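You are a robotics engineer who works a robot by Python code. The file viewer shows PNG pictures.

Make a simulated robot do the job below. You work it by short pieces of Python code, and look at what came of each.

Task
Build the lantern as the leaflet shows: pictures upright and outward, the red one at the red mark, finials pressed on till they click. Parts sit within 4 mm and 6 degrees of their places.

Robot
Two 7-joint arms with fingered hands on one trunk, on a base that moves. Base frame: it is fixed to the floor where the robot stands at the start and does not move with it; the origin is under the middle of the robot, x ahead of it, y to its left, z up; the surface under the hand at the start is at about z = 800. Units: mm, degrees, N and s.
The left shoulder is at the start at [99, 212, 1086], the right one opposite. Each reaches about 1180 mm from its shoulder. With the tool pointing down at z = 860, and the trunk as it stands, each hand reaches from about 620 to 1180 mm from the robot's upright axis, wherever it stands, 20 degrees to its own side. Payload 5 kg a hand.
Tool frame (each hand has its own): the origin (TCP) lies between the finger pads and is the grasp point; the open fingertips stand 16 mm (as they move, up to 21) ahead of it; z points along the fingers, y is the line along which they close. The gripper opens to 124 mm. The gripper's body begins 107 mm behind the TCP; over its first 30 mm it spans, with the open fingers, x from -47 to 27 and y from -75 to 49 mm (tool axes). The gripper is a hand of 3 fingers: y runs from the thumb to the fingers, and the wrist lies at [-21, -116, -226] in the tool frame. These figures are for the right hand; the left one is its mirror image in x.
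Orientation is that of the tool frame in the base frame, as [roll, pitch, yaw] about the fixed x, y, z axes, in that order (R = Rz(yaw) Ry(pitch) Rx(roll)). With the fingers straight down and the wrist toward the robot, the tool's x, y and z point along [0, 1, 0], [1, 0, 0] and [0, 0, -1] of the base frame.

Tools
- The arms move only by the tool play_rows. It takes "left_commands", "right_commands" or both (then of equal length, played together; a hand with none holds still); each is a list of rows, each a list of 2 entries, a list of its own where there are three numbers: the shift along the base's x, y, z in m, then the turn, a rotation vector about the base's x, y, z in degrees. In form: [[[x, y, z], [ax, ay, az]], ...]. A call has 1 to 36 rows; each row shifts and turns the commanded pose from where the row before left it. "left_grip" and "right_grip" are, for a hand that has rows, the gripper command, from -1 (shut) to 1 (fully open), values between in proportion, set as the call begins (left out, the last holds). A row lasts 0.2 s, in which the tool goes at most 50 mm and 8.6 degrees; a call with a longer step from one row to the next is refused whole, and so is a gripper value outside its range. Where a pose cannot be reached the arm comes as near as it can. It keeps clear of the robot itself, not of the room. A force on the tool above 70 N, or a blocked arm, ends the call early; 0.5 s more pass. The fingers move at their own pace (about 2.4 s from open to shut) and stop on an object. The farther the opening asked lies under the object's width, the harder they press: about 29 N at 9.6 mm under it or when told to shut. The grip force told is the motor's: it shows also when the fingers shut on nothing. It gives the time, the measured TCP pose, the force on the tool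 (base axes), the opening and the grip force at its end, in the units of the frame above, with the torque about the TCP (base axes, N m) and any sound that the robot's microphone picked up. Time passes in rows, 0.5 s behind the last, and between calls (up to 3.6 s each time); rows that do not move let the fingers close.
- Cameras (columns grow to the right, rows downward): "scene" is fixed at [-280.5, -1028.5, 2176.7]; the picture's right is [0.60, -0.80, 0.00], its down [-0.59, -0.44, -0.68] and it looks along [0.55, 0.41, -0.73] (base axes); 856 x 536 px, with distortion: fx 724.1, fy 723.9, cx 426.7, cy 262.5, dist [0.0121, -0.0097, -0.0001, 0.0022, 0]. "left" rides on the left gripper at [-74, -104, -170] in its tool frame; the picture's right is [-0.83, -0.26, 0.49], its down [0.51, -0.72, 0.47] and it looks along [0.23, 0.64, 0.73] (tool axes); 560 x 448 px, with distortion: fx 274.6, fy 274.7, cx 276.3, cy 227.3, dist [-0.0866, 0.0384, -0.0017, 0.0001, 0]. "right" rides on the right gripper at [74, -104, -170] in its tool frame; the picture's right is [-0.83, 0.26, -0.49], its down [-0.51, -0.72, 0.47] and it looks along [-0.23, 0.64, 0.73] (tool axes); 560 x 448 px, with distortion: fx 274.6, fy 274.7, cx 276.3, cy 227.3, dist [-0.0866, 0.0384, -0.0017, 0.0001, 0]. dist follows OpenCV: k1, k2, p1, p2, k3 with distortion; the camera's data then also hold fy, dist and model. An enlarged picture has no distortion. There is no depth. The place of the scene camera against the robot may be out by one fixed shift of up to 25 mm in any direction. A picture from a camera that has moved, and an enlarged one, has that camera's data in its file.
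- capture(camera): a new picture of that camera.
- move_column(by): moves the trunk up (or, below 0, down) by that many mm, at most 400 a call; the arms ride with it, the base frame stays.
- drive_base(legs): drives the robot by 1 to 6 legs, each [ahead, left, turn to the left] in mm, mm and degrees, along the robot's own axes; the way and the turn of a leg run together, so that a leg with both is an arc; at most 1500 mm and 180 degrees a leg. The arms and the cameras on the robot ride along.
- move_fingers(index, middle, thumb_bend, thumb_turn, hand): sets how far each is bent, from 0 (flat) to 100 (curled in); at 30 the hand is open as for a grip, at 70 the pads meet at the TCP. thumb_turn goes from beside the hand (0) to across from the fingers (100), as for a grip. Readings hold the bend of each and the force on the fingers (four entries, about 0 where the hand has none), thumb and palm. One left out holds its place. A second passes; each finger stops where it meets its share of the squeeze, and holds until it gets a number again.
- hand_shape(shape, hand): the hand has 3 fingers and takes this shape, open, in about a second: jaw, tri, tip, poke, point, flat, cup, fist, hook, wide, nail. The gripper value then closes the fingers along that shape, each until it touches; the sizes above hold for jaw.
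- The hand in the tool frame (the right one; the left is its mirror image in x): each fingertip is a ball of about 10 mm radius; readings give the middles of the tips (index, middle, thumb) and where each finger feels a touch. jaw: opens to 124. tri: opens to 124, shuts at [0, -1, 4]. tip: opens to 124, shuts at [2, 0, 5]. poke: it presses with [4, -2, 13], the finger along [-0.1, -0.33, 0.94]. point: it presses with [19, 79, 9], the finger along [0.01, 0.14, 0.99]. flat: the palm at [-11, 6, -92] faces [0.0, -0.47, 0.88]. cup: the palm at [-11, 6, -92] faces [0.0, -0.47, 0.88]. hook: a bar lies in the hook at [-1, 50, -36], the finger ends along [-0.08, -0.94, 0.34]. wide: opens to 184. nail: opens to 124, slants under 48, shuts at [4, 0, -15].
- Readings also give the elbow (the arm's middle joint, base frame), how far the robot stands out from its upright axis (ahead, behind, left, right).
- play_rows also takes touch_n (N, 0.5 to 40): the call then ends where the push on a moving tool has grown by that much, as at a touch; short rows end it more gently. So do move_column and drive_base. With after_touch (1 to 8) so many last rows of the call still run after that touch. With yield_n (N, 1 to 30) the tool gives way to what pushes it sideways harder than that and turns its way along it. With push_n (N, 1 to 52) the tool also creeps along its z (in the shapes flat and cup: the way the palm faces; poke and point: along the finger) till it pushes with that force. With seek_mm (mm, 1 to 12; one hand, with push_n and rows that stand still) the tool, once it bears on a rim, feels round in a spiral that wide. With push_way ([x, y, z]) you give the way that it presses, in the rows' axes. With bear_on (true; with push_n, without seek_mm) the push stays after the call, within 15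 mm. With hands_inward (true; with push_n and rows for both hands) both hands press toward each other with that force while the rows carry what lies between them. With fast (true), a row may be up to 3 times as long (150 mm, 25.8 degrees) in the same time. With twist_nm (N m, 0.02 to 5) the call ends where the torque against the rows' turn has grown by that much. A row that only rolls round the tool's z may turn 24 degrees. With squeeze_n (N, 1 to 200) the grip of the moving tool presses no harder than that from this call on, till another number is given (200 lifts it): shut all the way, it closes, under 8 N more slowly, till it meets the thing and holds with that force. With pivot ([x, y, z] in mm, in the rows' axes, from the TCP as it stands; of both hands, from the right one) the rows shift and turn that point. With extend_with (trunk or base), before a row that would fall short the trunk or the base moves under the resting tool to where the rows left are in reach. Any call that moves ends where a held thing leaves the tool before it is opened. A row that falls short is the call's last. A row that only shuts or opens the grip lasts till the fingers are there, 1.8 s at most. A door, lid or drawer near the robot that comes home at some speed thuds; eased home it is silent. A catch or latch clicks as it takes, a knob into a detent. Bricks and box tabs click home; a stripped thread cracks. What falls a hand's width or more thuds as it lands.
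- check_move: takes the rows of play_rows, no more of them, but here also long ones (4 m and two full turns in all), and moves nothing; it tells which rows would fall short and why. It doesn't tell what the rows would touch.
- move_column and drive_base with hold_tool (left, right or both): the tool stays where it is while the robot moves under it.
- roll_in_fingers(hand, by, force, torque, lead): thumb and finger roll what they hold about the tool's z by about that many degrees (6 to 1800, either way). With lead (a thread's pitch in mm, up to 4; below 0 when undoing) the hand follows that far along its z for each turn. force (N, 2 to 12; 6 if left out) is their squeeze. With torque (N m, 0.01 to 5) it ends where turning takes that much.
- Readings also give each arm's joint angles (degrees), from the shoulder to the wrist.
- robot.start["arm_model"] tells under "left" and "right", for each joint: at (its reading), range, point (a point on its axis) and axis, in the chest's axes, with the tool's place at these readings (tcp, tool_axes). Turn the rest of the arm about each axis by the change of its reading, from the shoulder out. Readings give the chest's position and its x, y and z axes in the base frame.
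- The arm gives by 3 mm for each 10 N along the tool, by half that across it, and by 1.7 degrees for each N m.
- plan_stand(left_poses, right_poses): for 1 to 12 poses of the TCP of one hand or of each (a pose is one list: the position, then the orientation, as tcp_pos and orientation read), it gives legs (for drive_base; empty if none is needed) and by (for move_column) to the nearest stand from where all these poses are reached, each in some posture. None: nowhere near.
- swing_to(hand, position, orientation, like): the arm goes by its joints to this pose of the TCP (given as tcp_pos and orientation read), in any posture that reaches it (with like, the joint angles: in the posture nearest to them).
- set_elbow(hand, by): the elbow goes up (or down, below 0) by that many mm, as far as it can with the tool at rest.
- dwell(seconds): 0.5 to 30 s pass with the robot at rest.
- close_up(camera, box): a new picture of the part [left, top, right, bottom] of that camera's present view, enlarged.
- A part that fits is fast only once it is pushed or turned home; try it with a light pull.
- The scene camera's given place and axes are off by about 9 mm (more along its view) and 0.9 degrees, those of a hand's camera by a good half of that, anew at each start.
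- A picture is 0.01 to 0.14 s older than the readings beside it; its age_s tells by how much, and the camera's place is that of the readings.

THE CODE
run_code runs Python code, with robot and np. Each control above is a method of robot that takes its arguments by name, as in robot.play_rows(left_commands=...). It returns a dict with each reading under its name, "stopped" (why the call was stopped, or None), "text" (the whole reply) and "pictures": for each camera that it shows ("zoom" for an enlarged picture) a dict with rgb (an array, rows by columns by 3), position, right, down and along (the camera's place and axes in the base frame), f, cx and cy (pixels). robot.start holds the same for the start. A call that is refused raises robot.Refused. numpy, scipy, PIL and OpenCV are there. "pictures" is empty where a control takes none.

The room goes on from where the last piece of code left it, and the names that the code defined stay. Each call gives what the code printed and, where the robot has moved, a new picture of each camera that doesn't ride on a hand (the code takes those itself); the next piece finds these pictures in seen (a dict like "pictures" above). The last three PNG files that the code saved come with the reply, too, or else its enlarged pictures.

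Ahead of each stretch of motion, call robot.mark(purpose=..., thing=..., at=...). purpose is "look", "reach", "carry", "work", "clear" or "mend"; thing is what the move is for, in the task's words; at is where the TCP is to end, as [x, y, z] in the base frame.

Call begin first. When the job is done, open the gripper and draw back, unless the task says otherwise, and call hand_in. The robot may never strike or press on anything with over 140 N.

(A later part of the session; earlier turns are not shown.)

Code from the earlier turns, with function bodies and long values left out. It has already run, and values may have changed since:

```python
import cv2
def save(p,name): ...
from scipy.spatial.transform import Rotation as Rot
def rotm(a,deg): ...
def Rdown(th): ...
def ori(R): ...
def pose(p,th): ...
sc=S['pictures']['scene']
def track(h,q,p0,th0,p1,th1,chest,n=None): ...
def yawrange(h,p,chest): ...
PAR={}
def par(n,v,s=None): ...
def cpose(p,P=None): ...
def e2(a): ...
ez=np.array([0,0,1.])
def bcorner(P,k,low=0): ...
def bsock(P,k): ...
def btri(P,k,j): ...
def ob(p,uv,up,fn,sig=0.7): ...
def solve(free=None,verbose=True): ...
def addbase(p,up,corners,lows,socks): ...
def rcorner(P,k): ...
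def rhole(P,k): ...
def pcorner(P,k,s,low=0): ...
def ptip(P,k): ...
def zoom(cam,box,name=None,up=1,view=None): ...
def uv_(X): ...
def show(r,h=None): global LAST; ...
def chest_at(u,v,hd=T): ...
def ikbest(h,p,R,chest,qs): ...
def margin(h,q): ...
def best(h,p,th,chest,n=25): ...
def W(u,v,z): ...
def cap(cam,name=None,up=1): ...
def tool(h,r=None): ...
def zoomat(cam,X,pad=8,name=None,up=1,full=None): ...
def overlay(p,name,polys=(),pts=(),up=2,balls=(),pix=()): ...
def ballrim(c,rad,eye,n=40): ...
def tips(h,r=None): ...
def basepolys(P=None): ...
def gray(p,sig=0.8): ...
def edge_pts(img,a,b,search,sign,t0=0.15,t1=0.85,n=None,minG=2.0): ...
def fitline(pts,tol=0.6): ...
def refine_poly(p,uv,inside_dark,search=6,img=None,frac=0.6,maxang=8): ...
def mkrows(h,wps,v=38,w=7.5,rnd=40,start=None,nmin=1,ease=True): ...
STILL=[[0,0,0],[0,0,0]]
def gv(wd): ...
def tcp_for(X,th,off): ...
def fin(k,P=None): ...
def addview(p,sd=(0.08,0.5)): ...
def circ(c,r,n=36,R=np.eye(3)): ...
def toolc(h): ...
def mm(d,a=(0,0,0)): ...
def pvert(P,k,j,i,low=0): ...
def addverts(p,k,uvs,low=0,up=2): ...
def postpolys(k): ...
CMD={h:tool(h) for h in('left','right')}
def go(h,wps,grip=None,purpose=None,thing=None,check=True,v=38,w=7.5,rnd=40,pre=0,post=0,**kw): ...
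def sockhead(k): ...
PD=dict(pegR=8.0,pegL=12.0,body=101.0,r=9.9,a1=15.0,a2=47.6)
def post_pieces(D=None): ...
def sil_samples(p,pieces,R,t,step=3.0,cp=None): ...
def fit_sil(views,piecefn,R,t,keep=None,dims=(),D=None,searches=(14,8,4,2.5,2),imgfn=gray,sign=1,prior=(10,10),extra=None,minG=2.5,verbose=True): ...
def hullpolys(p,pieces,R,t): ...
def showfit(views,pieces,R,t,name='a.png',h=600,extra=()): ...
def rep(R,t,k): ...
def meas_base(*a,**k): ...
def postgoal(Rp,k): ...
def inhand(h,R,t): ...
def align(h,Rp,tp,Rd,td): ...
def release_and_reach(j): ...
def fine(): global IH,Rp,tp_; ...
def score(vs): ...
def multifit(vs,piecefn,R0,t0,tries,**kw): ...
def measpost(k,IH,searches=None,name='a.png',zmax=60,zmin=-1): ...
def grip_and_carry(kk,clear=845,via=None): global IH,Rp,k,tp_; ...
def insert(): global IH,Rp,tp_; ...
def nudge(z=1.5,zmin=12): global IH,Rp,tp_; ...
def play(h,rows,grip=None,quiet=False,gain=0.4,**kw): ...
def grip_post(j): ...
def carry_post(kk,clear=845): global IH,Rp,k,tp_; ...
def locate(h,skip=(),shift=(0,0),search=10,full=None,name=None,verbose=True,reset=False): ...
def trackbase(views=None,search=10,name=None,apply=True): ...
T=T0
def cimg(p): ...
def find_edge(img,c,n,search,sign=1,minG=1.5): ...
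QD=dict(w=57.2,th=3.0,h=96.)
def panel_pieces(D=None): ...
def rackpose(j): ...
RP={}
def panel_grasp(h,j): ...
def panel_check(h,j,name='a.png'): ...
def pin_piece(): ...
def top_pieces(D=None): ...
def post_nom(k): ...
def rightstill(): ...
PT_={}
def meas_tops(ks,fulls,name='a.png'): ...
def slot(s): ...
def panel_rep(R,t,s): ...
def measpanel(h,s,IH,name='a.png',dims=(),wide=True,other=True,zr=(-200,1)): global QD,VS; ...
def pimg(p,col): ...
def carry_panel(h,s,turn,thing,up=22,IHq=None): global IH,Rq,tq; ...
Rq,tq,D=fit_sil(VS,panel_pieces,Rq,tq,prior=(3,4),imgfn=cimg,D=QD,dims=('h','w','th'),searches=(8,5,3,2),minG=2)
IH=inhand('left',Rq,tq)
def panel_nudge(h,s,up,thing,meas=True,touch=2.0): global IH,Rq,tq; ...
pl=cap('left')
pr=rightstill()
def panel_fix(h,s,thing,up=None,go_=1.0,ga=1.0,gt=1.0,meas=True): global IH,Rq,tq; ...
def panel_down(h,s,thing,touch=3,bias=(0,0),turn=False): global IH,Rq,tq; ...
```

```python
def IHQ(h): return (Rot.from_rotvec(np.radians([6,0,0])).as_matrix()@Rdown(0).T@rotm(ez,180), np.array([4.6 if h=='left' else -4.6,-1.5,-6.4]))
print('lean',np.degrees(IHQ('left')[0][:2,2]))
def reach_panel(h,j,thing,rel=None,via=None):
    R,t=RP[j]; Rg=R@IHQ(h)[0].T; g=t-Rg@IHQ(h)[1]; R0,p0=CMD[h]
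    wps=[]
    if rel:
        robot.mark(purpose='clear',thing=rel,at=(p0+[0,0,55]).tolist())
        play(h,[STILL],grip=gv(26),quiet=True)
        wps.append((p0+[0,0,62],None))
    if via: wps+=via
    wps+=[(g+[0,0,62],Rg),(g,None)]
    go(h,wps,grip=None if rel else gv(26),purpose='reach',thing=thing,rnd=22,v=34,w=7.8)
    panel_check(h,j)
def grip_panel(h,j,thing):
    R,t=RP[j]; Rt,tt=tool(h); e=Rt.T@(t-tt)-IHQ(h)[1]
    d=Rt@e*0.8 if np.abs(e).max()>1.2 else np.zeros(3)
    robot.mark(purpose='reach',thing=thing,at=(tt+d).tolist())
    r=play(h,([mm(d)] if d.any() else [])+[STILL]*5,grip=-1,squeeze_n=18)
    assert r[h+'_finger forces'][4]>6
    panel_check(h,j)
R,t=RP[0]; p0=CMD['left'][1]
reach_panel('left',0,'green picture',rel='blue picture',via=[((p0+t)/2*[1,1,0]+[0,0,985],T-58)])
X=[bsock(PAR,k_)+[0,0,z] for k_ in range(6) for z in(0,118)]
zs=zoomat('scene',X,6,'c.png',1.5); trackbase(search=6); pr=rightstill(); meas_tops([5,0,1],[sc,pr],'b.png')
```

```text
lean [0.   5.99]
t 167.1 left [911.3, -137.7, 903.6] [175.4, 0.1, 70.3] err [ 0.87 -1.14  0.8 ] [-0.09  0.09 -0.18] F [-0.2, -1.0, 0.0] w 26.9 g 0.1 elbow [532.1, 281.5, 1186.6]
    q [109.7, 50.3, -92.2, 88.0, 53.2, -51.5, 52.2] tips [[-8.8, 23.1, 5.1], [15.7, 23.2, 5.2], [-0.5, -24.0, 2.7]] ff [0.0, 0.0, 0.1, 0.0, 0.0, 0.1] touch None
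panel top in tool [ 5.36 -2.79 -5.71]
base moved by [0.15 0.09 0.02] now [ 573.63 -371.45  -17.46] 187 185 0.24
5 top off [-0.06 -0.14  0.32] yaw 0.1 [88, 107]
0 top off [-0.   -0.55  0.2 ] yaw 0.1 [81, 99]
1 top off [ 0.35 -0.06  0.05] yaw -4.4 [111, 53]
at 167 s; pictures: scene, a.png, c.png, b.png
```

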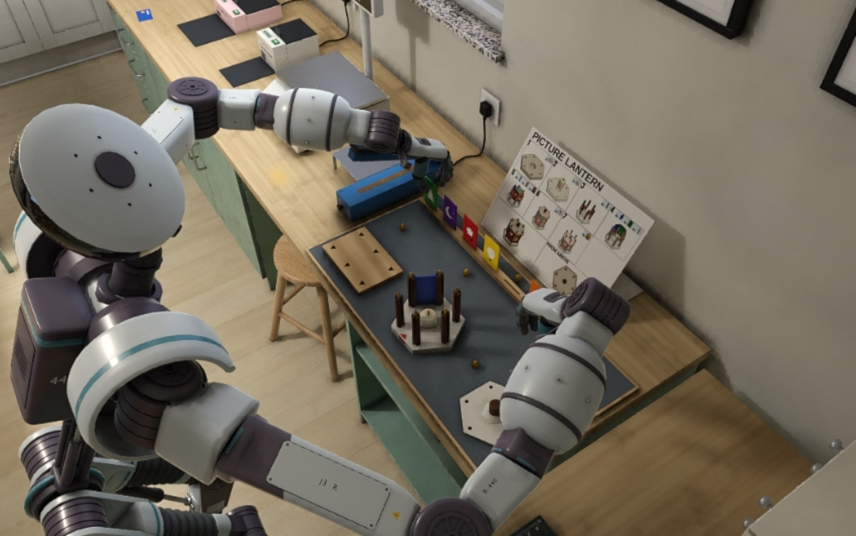

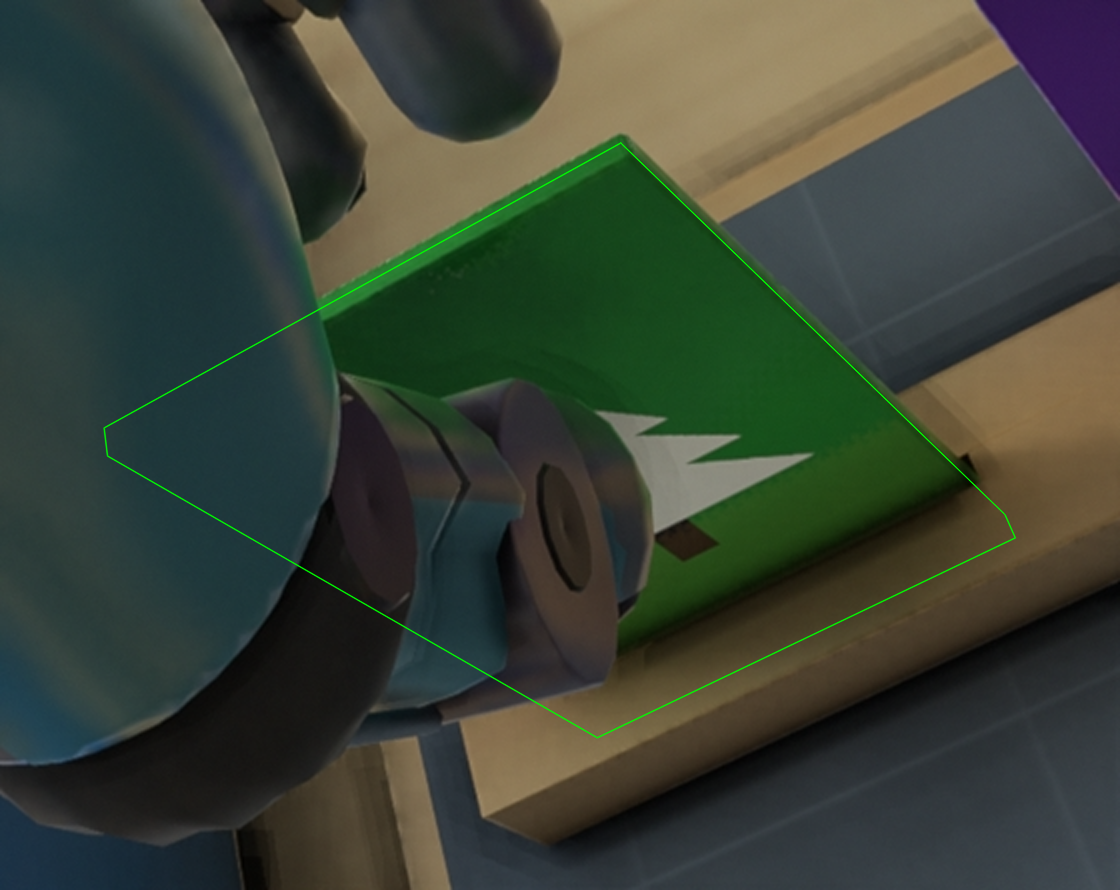

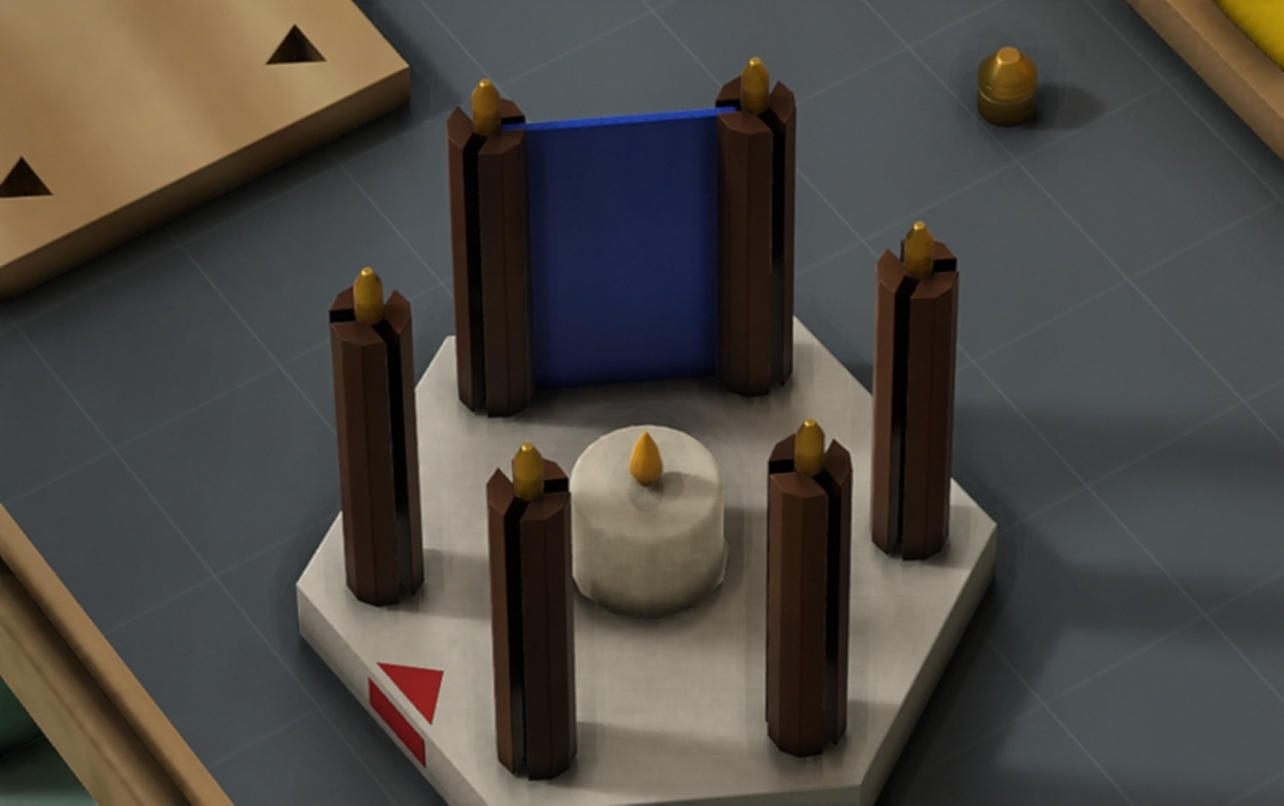

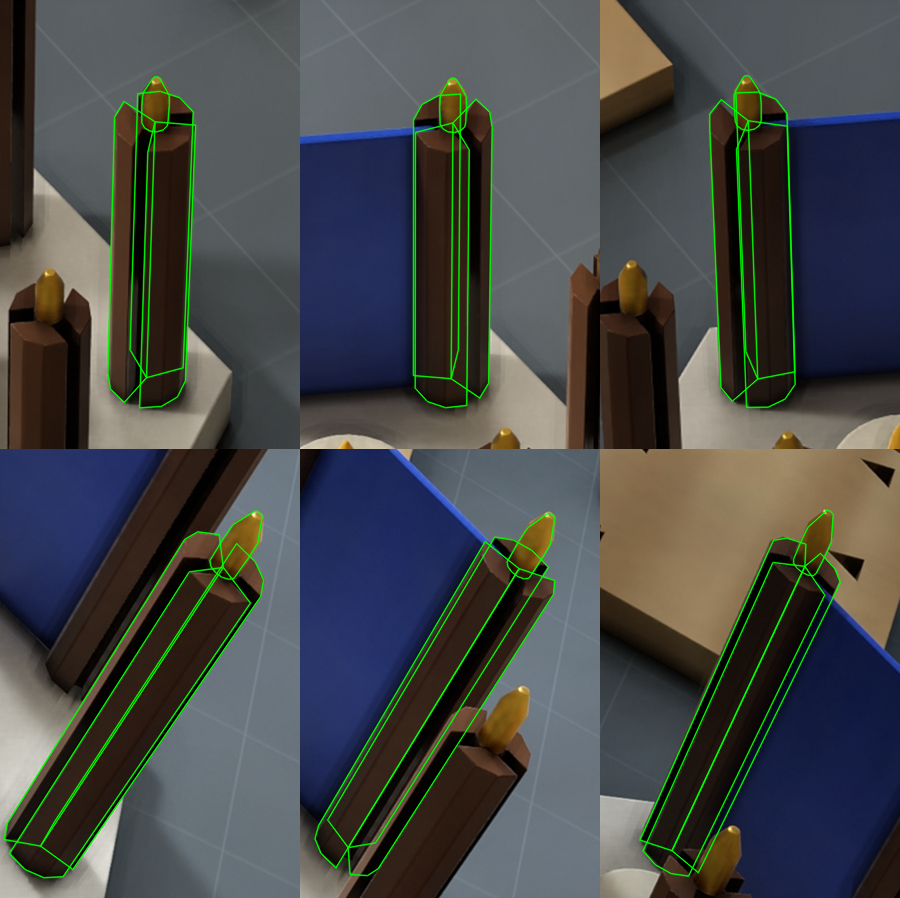

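```python
def carry_panel(h,s,turn,thing,up=21,dry=False):
    global Rq,tq,IH
    IHq=IHQ(h); R0,p0=CMD[h]; Rs,ts=slot(s)
    Rg=Rs@IHq[0].T; g=ts+ez*(QD['h']+up)-Rg@IHq[1]
    zc=max(g[2],ts[2]+QD['h']-6+30)
    mid=p0+(g-p0)*0.5; mid[2]=zc
    wps=[(p0+[0,0,45],None),(mid,rotm(ez,turn*0.5)@R0),(np.r_[g[:2],zc],Rg),(g,None)]
    rows=mkrows(h,wps,34,7.8,25,start=CMD[h])
    c=robot.check_move(**{h+'_commands':rows[:35]+[mm([0,0,-up-103])]}); print(len(rows),c['text'][:400])
    if dry or 'every row is in reach' not in c['text']: return
    go(h,wps,purpose='carry',thing=thing,v=34,w=7.8,rnd=25)
    Rq,tq,IH=measpanel(h,s,IHq); print(IH[1],'lean in hand',np.degrees(IH[0][:2,2]))
grip_panel('left',0,'green picture')
carry_panel('left',5,-178,'green picture')
```

```text
t 168.9 left [910.0, -136.6, 902.3] [175.4, 0.1, 70.3] err [-0.06 -0.49 -0.19] [-0.05  0.05 -0.11] F [-0.52, -0.19, -0.12] w 0.0 g 18.2 elbow [537.3, 283.2, 1188.4]
    q [109.6, 50.4, -92.2, 88.2, 53.1, -51.5, 52.2] tips [[-8.2, 6.8, 4.1], [15.8, 6.9, 4.4], [-0.1, -10.8, 2.4]] ff [9.5, 5.7, 0.1, 0.1, 15.3, 0.0] touch [[-7.9, -0.2, 3.1], [15.7, -1.5, 3.9], [0.0, -2.6, 4.0]]
panel top in tool [ 4.76 -1.09 -6.88]
26 every row is in reach
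left fingertips at the last pose, as now bent (base frame): [[623.0, -374.0, 916.0], [616.0, -396.0, 915.0], [638.0, -387.0, 915.0]]
t 174.5 left [629.0, -381.5, 1044.0] [174.2, 0.1, -107.5] err [1.58 2.05 1.36] [ 0.04 -0.22 -0.04] F [-0.2, 0.1, -1.2] w 0.0 g 17.9 elbow [569.8, -40.2, 1255.9]
    q [121.2, 11.1, -92.5, 61.4, 130.0, -114.1, -119.1] tips [[-9.4, 7.2, 4.8], [14.7, 6.2, 4.7], [-0.8, -11.6, 3.0]] ff [9.9, 6.1, 0.0, 0.0, 15.8, 0.0] touch [[-8.5, 0.3, 3.8], [15.2, -0.6, 3.4], [0.0, -2.7, 3.8]]
fit [('left', 87, 82, 0.5), ('scene', 102, 96, 0.36), ('right', 101, 65, 0.48)] {}
v [ 0.09  0.09  0.01 -0.62  0.31 -0.14]
bottom (out, along, up) [ 1.75  3.08 22.44] rot (about out, along, up) [ 0.61 -0.53  0.81]
[ 5.22 -2.44 -6.55] lean in hand [0.45 6.43]
at 175 s; pictures: scene, a.png
```

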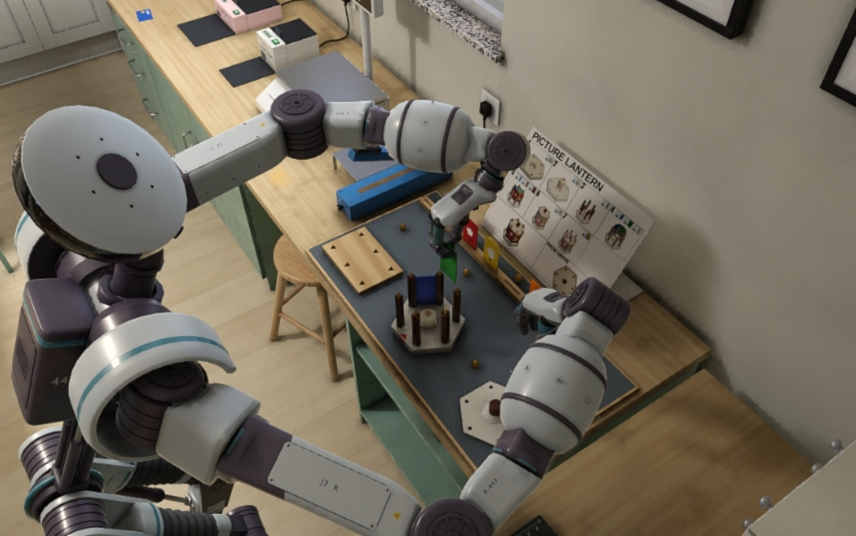

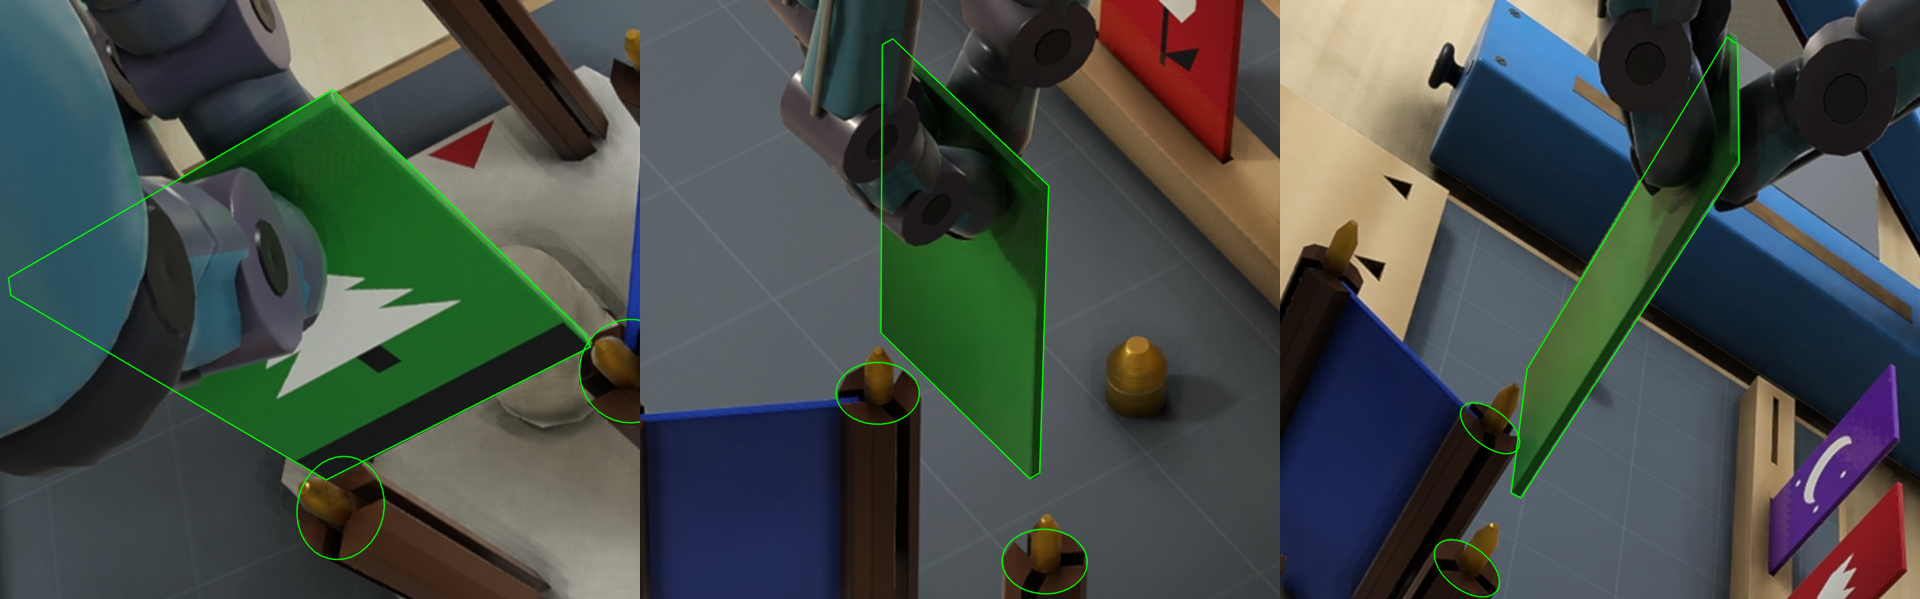

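```python
def panel_fix(h,s,thing,up=None,go_=1.0,ga=1.0,gt=1.0,meas=True,res=1.0):
    global Rq,tq,IH
    Rs,ts=slot(s); bot=tq-Rq[:,2]*QD['h']; e=Rs.T@(bot-ts); a=Rot.from_matrix(Rs.T@Rq).as_rotvec()
    aw=-Rs@(a*[1,gt,1]); dR=Rot.from_rotvec(aw).as_matrix(); Rc,tc=toolc(h)
    db=-Rs@(e*[go_,ga,0]); dz=0 if up is None else up-e[2]
    resid=res*(tool(h)[1]-CMD[h][1]); dz+=resid[2]
    d=bot+db+dR@(tc-bot)-tc+resid*[1,1,0]
    robot.mark(purpose='carry',thing=thing,at=(tool(h)[1]+d+ez*dz).tolist())
    n=int(max(2,np.ceil(np.degrees(np.linalg.norm(aw))/3))); nz=int(np.ceil(-dz/4.5)) if dz<-1 else 0
    rows=([mm([0,0,dz])] if dz>1 else [])+[mm((d+(ez*dz if abs(dz)<=1 else 0))/n,np.degrees(aw)/n)]*n+[mm([0,0,dz/max(nz,1)])]*nz
    play(h,rows,touch_n=3)
    if meas: Rq,tq,IH=measpanel(h,s,IH,wide=False); print(IH[1],'lean in hand',np.degrees(IH[0][:2,2]))
panel_fix('left',5,'green picture',up=3.5)
```

```text
t 176.3 left [626.7, -384.3, 1026.0] [173.7, -0.5, -108.2] err [-0.89 -1.09  0.96] [ 0.02 -0.16  0.09] F [-0.8, 0.2, -0.3] w 0.0 g 18.2 elbow [566.8, -41.6, 1240.1]
    q [119.6, 10.8, -92.2, 61.1, 128.9, -114.0, -120.3] tips [[-9.4, 7.2, 4.8], [14.7, 6.2, 4.7], [-0.8, -11.6, 3.0]] ff [9.8, 6.1, 0.0, 0.0, 15.8, 0.0] touch [[-8.4, 0.4, 3.9], [14.9, -0.9, 4.5], [0.1, -2.7, 4.0]]
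fit [('left', 77, 69, 0.55), ('scene', 100, 95, 0.5), ('right', 107, 81, 0.37)] {}
v [ 0.05 -0.01  0.02 -0.38  0.08 -0.6 ]
bottom (out, along, up) [-0.47  0.29  3.54] rot (about out, along, up) [0.12 0.08 0.11]
[ 3.63 -2.01 -6.28] lean in hand [0.57 6.21]
at 176 s; pictures: scene, a.png
```

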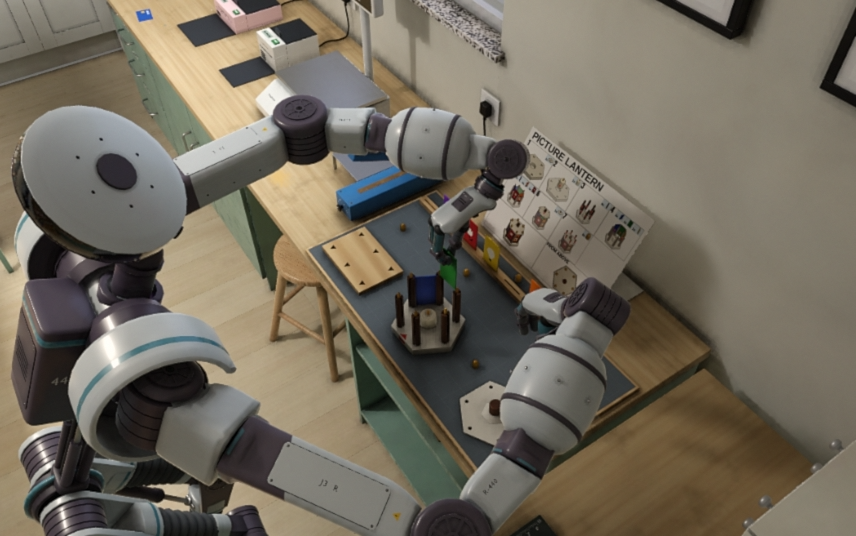

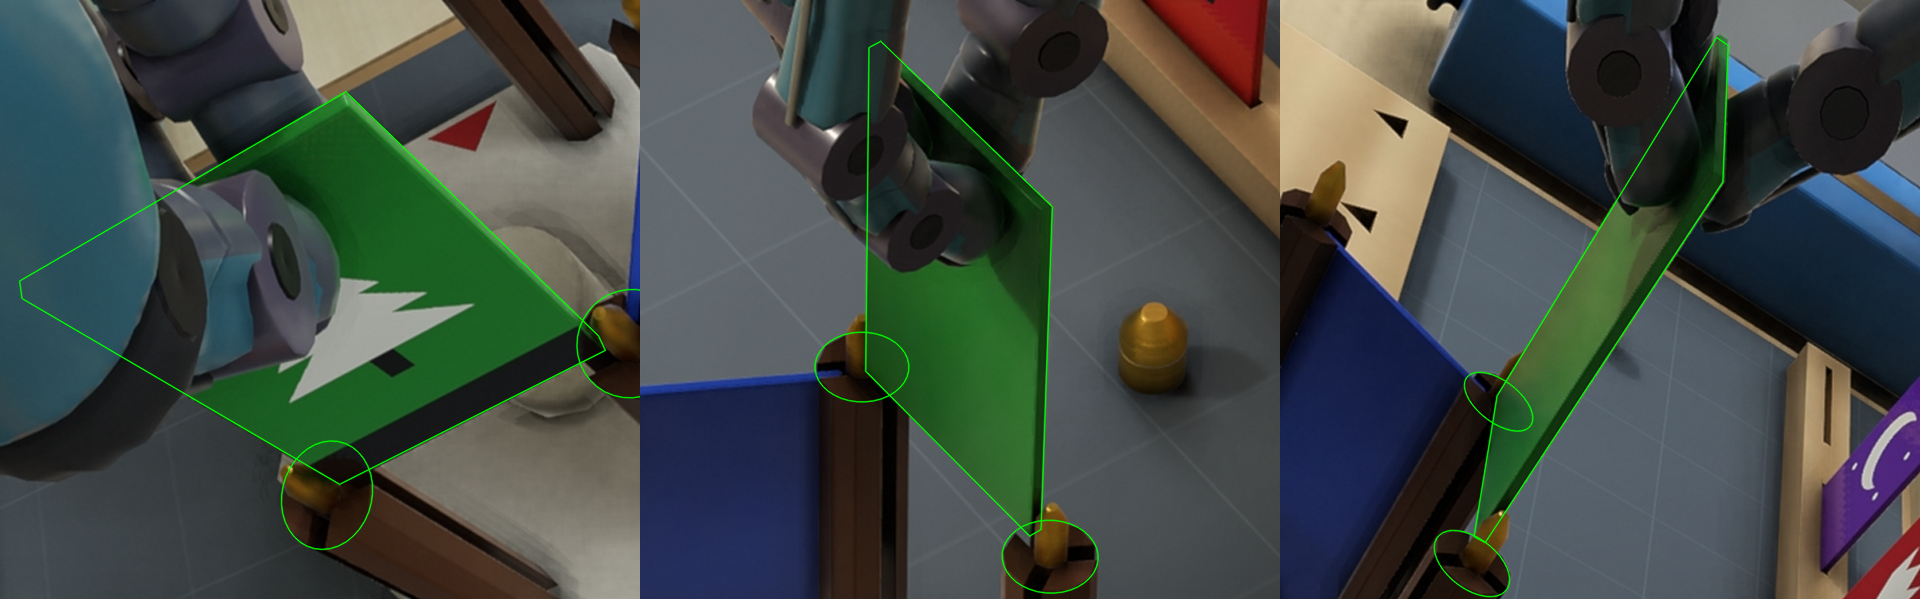

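```python
def panel_down(h,s,thing,touch=3,res=0.5):
    global Rq,tq,IH
    Rs,ts=slot(s); bot=tq-Rq[:,2]*QD['h']; e=Rs.T@(bot-ts); a=Rot.from_matrix(Rs.T@Rq).as_rotvec()
    aw=-Rs@(a*[0,0,1]); dR=Rot.from_rotvec(aw).as_matrix(); Rc,tc=toolc(h)
    d=bot-Rs@(e*[1,1,0])+dR@(tc-bot)-tc+res*(tool(h)[1]-CMD[h][1])*[1,1,0]
    tot=e[2]+PD['body']+3; rest=tot-7.5; n=int(np.ceil(rest/5))
    lean=-(tq-bot)*[1,1,0]*0.9
    robot.mark(purpose='carry',thing=thing,at=(tool(h)[1]+d-ez*(tot-3)).tolist())
    z0=tool(h)[1][2]
    r=play(h,[mm(d-ez*0.5,np.degrees(aw))]+[mm([0,0,-x]) for x in(1.5,2,3.5)]+[mm(lean/n+[0,0,-rest/n]) for i in range(n)],touch_n=touch)
    dn=z0-tool(h)[1][2]; print('went down',dn,'of',tot-3)
    trackbase(search=6)
    if dn<tot-6: Rq,tq,IH=measpanel(h,s,IH,wide=False,name='b.png'); print(IH[1]); return False
    X=[bsock(PAR,k_%6)+[0,0,z] for k_ in(s,s+1) for z in(0,118)]
    ims=[zoomat(h,X,10),zoomat('scene',X,5)]
    save(np.hstack([cv2.resize(p['rgb'],None,fx=600/p['rgb'].shape[0],fy=600/p['rgb'].shape[0])[:599] for p in ims]),'b.png'); return True
ok=panel_down('left',5,'green picture')
```

```text
t 181.9 left [627.2, -384.6, 921.9] [173.7, -0.5, -108.2] err [-0.07 -0.42  4.02] [ 0.01 -0.1   0.17] F [-0.1, 0.7, 1.2] w 0.0 g 18.0 elbow [565.1, -52.1, 1189.5]
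    q [113.0, 9.9, -95.1, 59.0, 123.8, -109.1, -125.1] tips [[-7.8, 7.1, 4.5], [14.7, 6.2, 4.7], [-0.8, -11.6, 3.0]] ff [9.3, 6.5, 0.0, 0.1, 15.6, 0.1] touch [[-8.4, 0.1, 3.7], [13.9, -0.9, 3.4], [-0.8, -3.1, 3.2]]
    STOP stopped in row 25 (left hand): the force on the tool changed by as much as was asked; the commanded pose now lies on the row's line, as far along as the tool got {}
went down 104.10000000000002 of 104.5448736926835
base moved by [-0.14 -0.17  0.1 ] now [ 573.49 -371.63  -17.36] 172 168 0.32
at 182 s; pictures: scene, b.png
```

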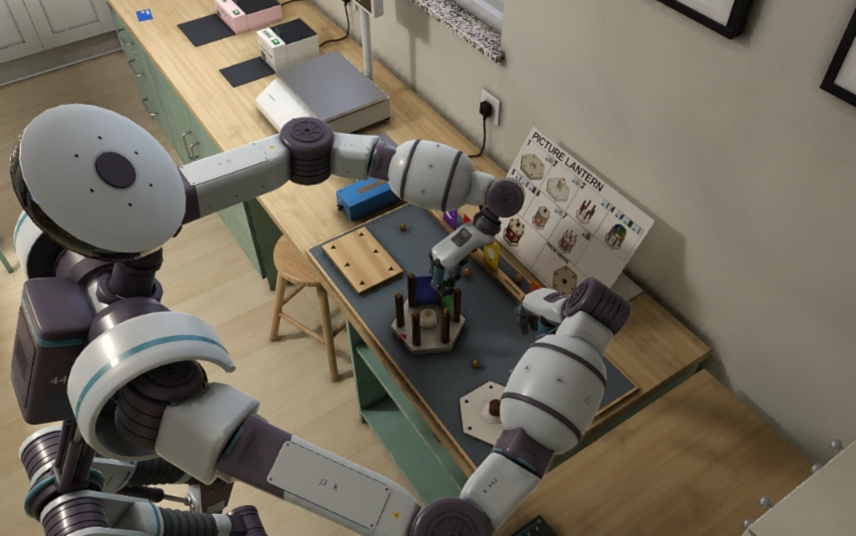

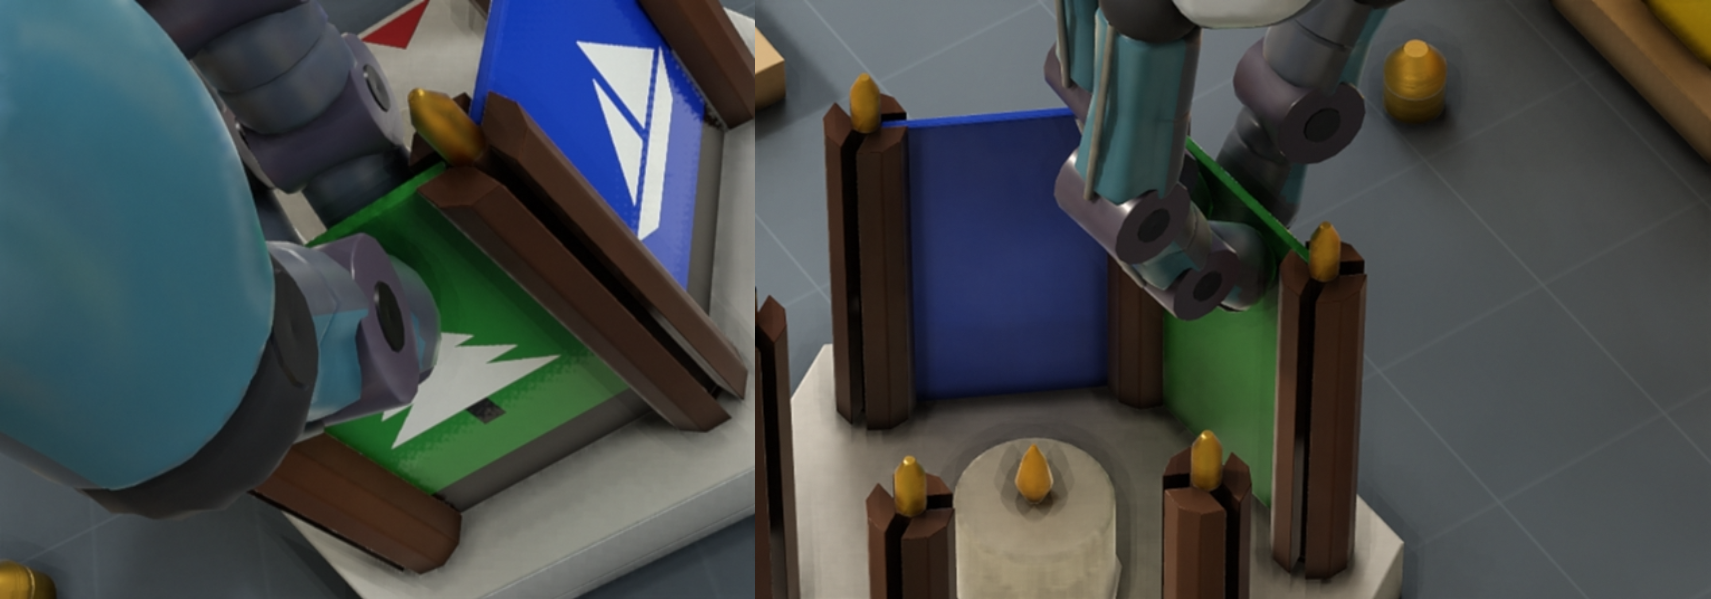

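```python
p0=CMD['left'][1]
robot.mark(purpose='clear',thing='green picture',at=W(740,170,1000).tolist())
play('left',[STILL],grip=gv(26),quiet=True)
go('left',[(p0+[0,0,65],None),(W(740,170,1000),T-75)],purpose='clear',thing='green picture',rnd=22,v=34,w=7.8)
pl=cap('left','c.png',2); pr=rightstill(); trackbase(search=6); locate('left',full=pl); meas_tops([4,5],[sc,pr,pl],'b.png')
CMD['right']=tool('right'); RSTILL=False
reach_panel('right',3,'yellow picture')
```

```text
t 187.2 left [756.3, -88.2, 1000.9] [179.7, 0.2, -4.6] err [ 2.13 -0.31  0.9 ] [-0.28  0.22 -0.01] F [0.3, -0.6, 0.7] w 28.2 g 0.1 elbow [490.4, 354.4, 1244.7]
    q [120.4, 60.7, -95.5, 93.2, 119.2, -60.8, -50.1] tips [[-9.0, 23.1, 5.1], [16.1, 22.2, 4.6], [-0.6, -24.1, 3.4]] ff [0.0, 0.1, 0.0, 0.0, 0.0, 0.0] touch None
base moved by [-0.03  0.07 -0.04] now [ 573.47 -371.55  -17.39] 170 167 0.26
  located left73 187 182 [ 0.05 -0.01  0.   -0.15 -0.02 -0.19] rms 0.19
4 top off [ 0.26 -0.2  -0.05] yaw -0.2 [108, 101, 24]
5 top off [ 1.   -0.03 -0.36] yaw -0.2 [78, 102, 17]
t 190.7 right [822.9, -382.6, 902.4] [175.6, 0.2, 70.1] err [-0.87 -0.86  0.4 ] [-0.03  0.13  0.02] F [0.3, 0.1, 0.2] w 26.1 g 0.1 elbow [319.9, -589.4, 1057.4]
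    q [94.2, 18.9, -68.0, 82.2, 30.9, -76.8, 57.8] tips [[9.3, 23.7, 5.0], [-15.5, 21.8, 5.4], [-0.2, -24.1, 2.9]] ff [0.1, 0.1, 0.0, 0.0, 0.1, 0.0] touch None
panel top in tool [-3.5  -1.02 -5.95]
at 191 s; pictures: scene, c.png, b.png, a.png
```

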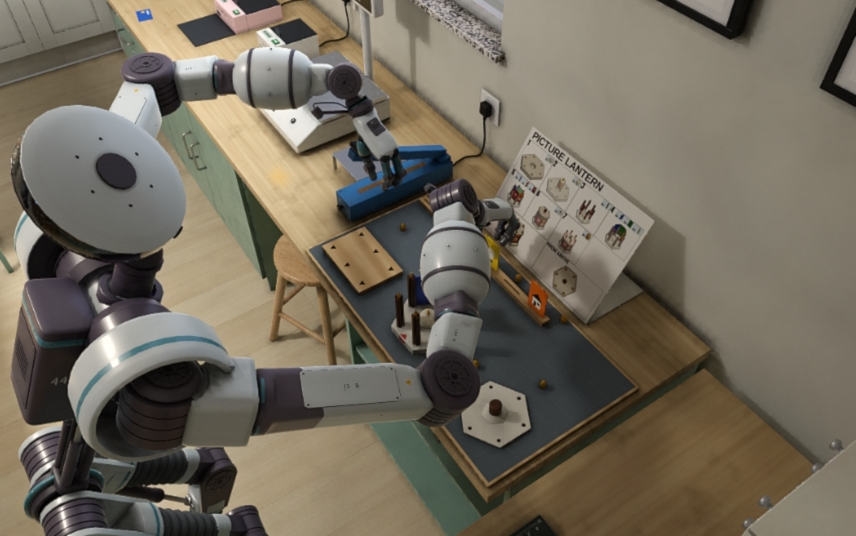

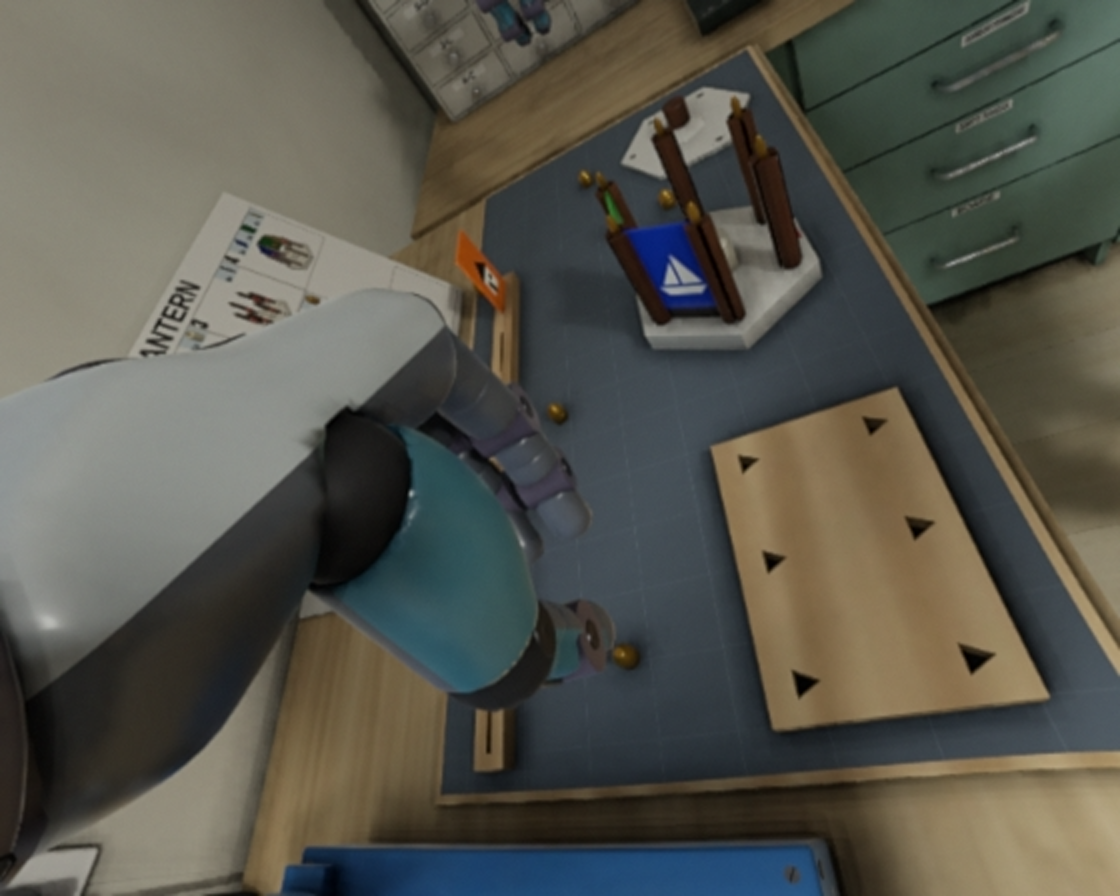

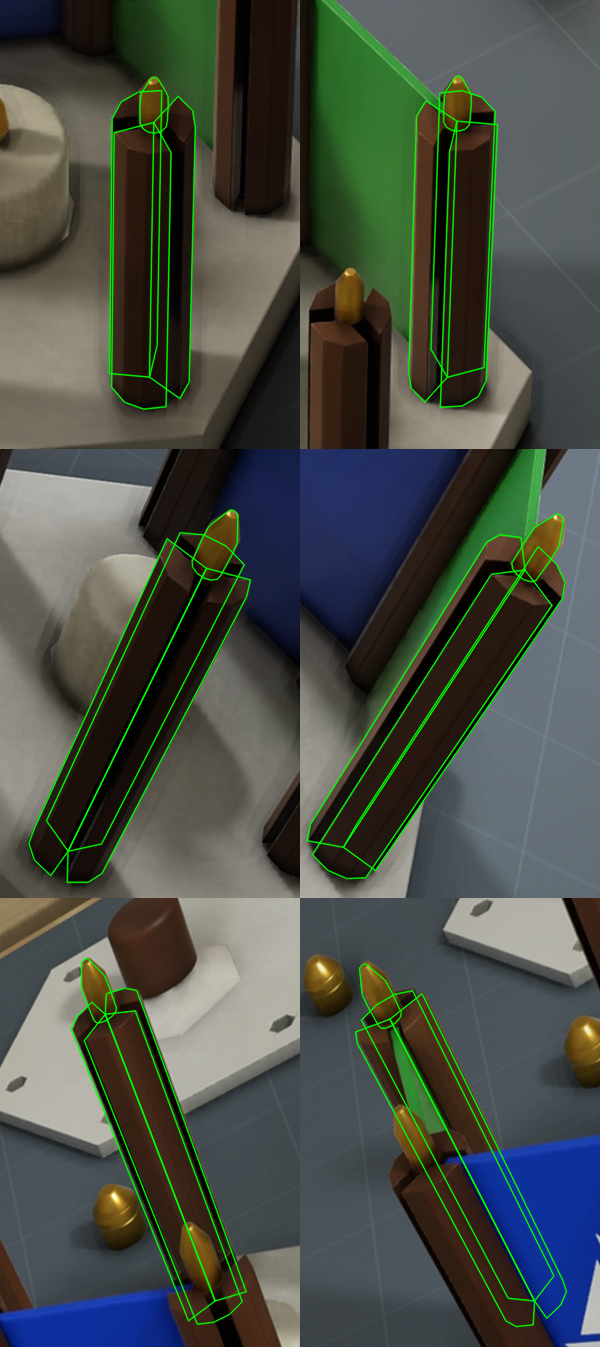

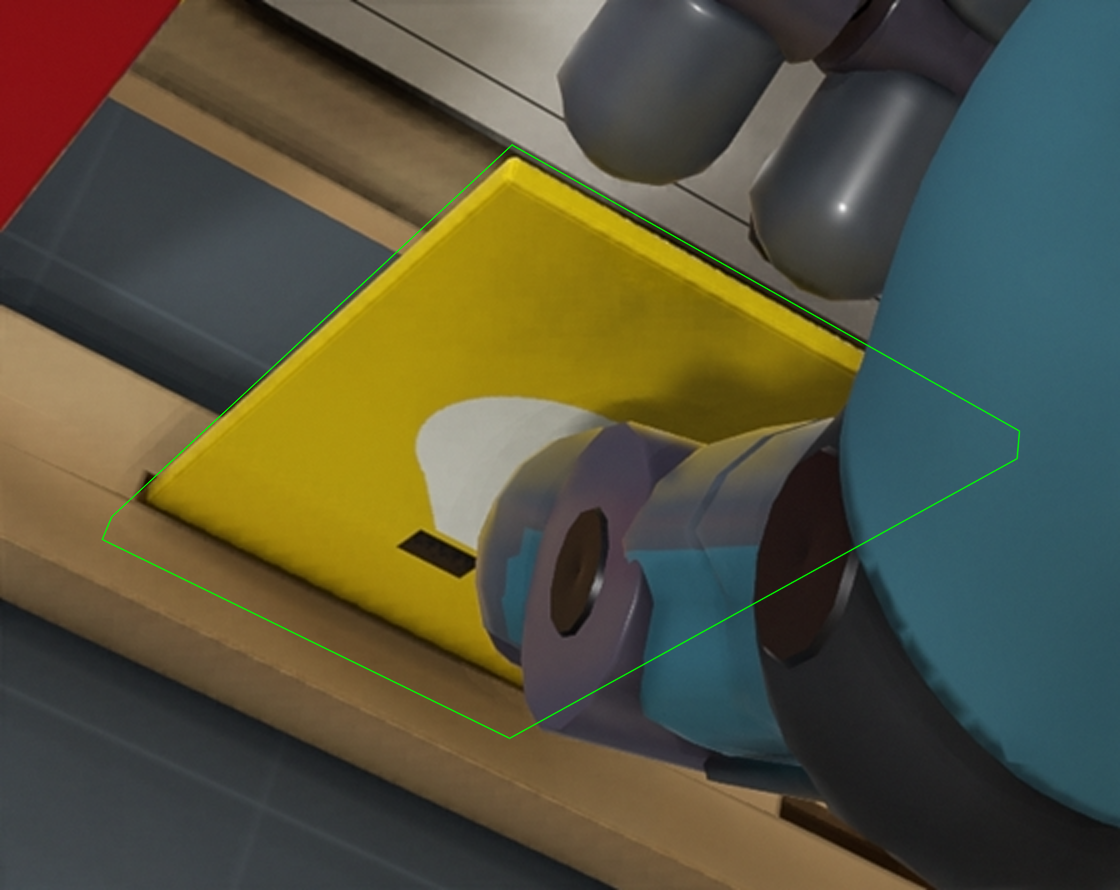

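```python
TOPOFF={k_:np.zeros(3) for k_ in range(6)}
def keep_tops(ks):
    for k_ in ks: TOPOFF[k_]=(PT_[k_][1]-post_nom(k_)[1])*[1,1,0]
keep_tops([4,5])
def slot(s):
    a,b=post_nom(s%6)[1]+TOPOFF[s%6],post_nom((s+1)%6)[1]+TOPOFF[(s+1)%6]; d=b-a
    return rotm(ez,np.degrees(np.arctan2(d[1],d[0]))-90),(a+b)/2
print(slot(4)[0][:,0],e2(PAR['base'][3]+300))
grip_panel('right',3,'yellow picture')
carry_panel('right',4,122,'yellow picture')
```

```text
[ 0.22 -0.98  0.  ] [ 0.22 -0.98  0.  ]
t 192.7 right [822.8, -383.0, 902.0] [175.7, 0.2, 70.1] err [-0.62 -0.92 -0.16] [0.01 0.17 0.01] F [0.18, 0.03, 0.07] w 0.9 g 17.9 elbow [319.9, -589.4, 1057.4]
    q [94.2, 18.9, -68.0, 82.2, 30.9, -76.7, 57.7] tips [[8.0, 6.9, 4.5], [-16.0, 7.1, 5.1], [-0.3, -11.2, 3.8]] ff [9.1, 6.1, 0.0, 0.0, 15.5, 0.0] touch [[7.6, 0.6, 2.9], [-16.0, -0.2, 3.3], [0.3, -3.1, 3.9]]
panel top in tool [-3.09 -1.04 -6.35]
19 every row is in reach
right fingertips at the last pose, as now bent (base frame): [[572.0, -421.0, 915.0], [595.0, -415.0, 914.0], [583.0, -437.0, 914.0]]
t 196.8 right [582.3, -426.2, 1042.6] [174.0, 0.2, -167.4] err [ 0.71  0.08 -0.04] [ 0.04 -0.2  -0.01] F [-0.3, 0.1, -0.7] w 0.1 g 17.8 elbow [239.5, -692.6, 1103.4]
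    q [97.1, 34.8, -54.4, 88.1, 113.3, -98.1, -67.2] tips [[8.0, 6.9, 4.5], [-15.8, 6.7, 2.9], [-0.3, -11.2, 3.8]] ff [9.2, 5.7, 0.0, 0.0, 14.8, 0.0] touch [[8.3, -0.8, 3.2], [-16.4, -1.2, 3.7], [0.3, -3.1, 3.8]]
fit [('right', 93, 81, 0.33), ('scene', 107, 102, 0.2), ('left', 90, 86, 0.42)] {}
v [ 0.1   0.06  0.04 -0.38  0.46  0.22]
bottom (out, along, up) [-0.79  2.9  21.85] rot (about out, along, up) [ 0.77 -0.02 -2.51]
[-5.95 -1.41 -6.85] lean in hand [0.6  6.14]
at 197 s; pictures: scene, a.png
```

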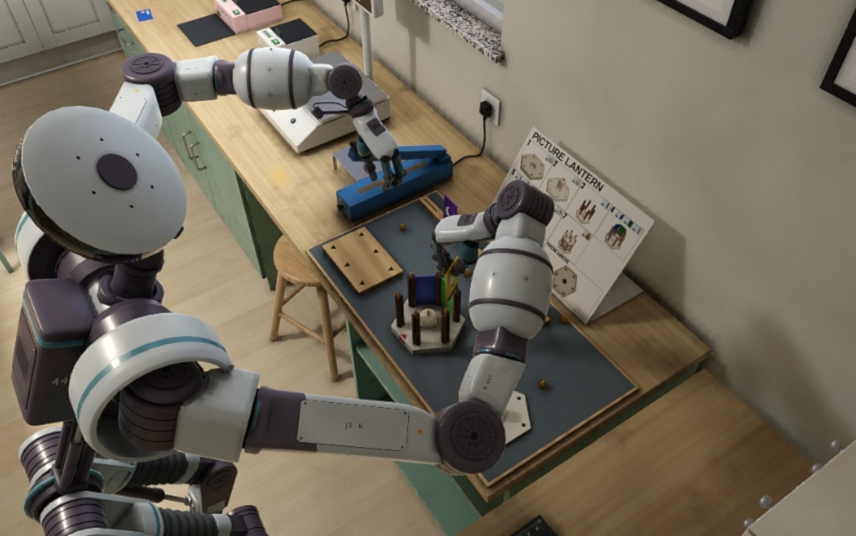

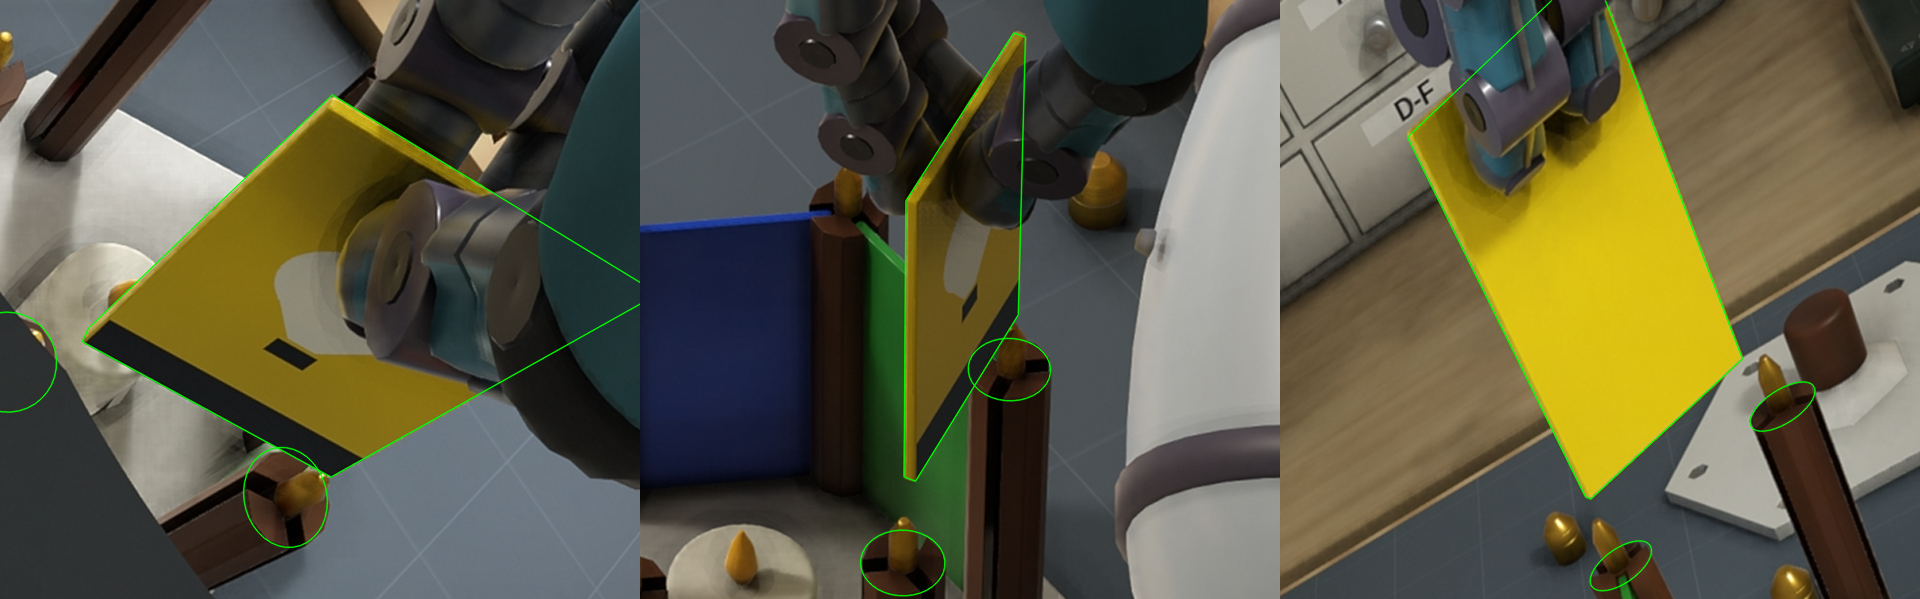

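```python
panel_fix('right',4,'yellow picture',up=3.5)
```

```text
t 198.7 right [580.2, -427.8, 1023.5] [173.8, -0.7, -165.1] err [-0.63 -0.13 -0.84] [ 0.16  0.06 -0.22] F [-0.1, -0.1, 0.0] w 0.1 g 18.0 elbow [240.8, -692.9, 1093.1]
    q [95.9, 34.2, -54.8, 87.0, 113.0, -99.4, -69.6] tips [[8.0, 6.9, 4.5], [-15.8, 6.7, 2.9], [-0.3, -11.2, 3.8]] ff [9.1, 5.7, 0.0, 0.1, 14.9, 0.0] touch [[7.2, -0.4, 4.1], [-16.9, -1.0, 4.9], [0.0, -3.2, 4.3]]
  few edges right77
fit [('right', 6, 6, 0.29), ('scene', 93, 89, 0.19), ('left', 85, 82, 0.23)] {}
v [0. 0. 0. 0. 0. 0.]
bottom (out, along, up) [-0.22 -1.11  2.19] rot (about out, along, up) [-0.08  0.24 -0.22]
[-5.18 -0.66 -6.71] lean in hand [0.63 5.95]
at 199 s; pictures: scene, a.png
```

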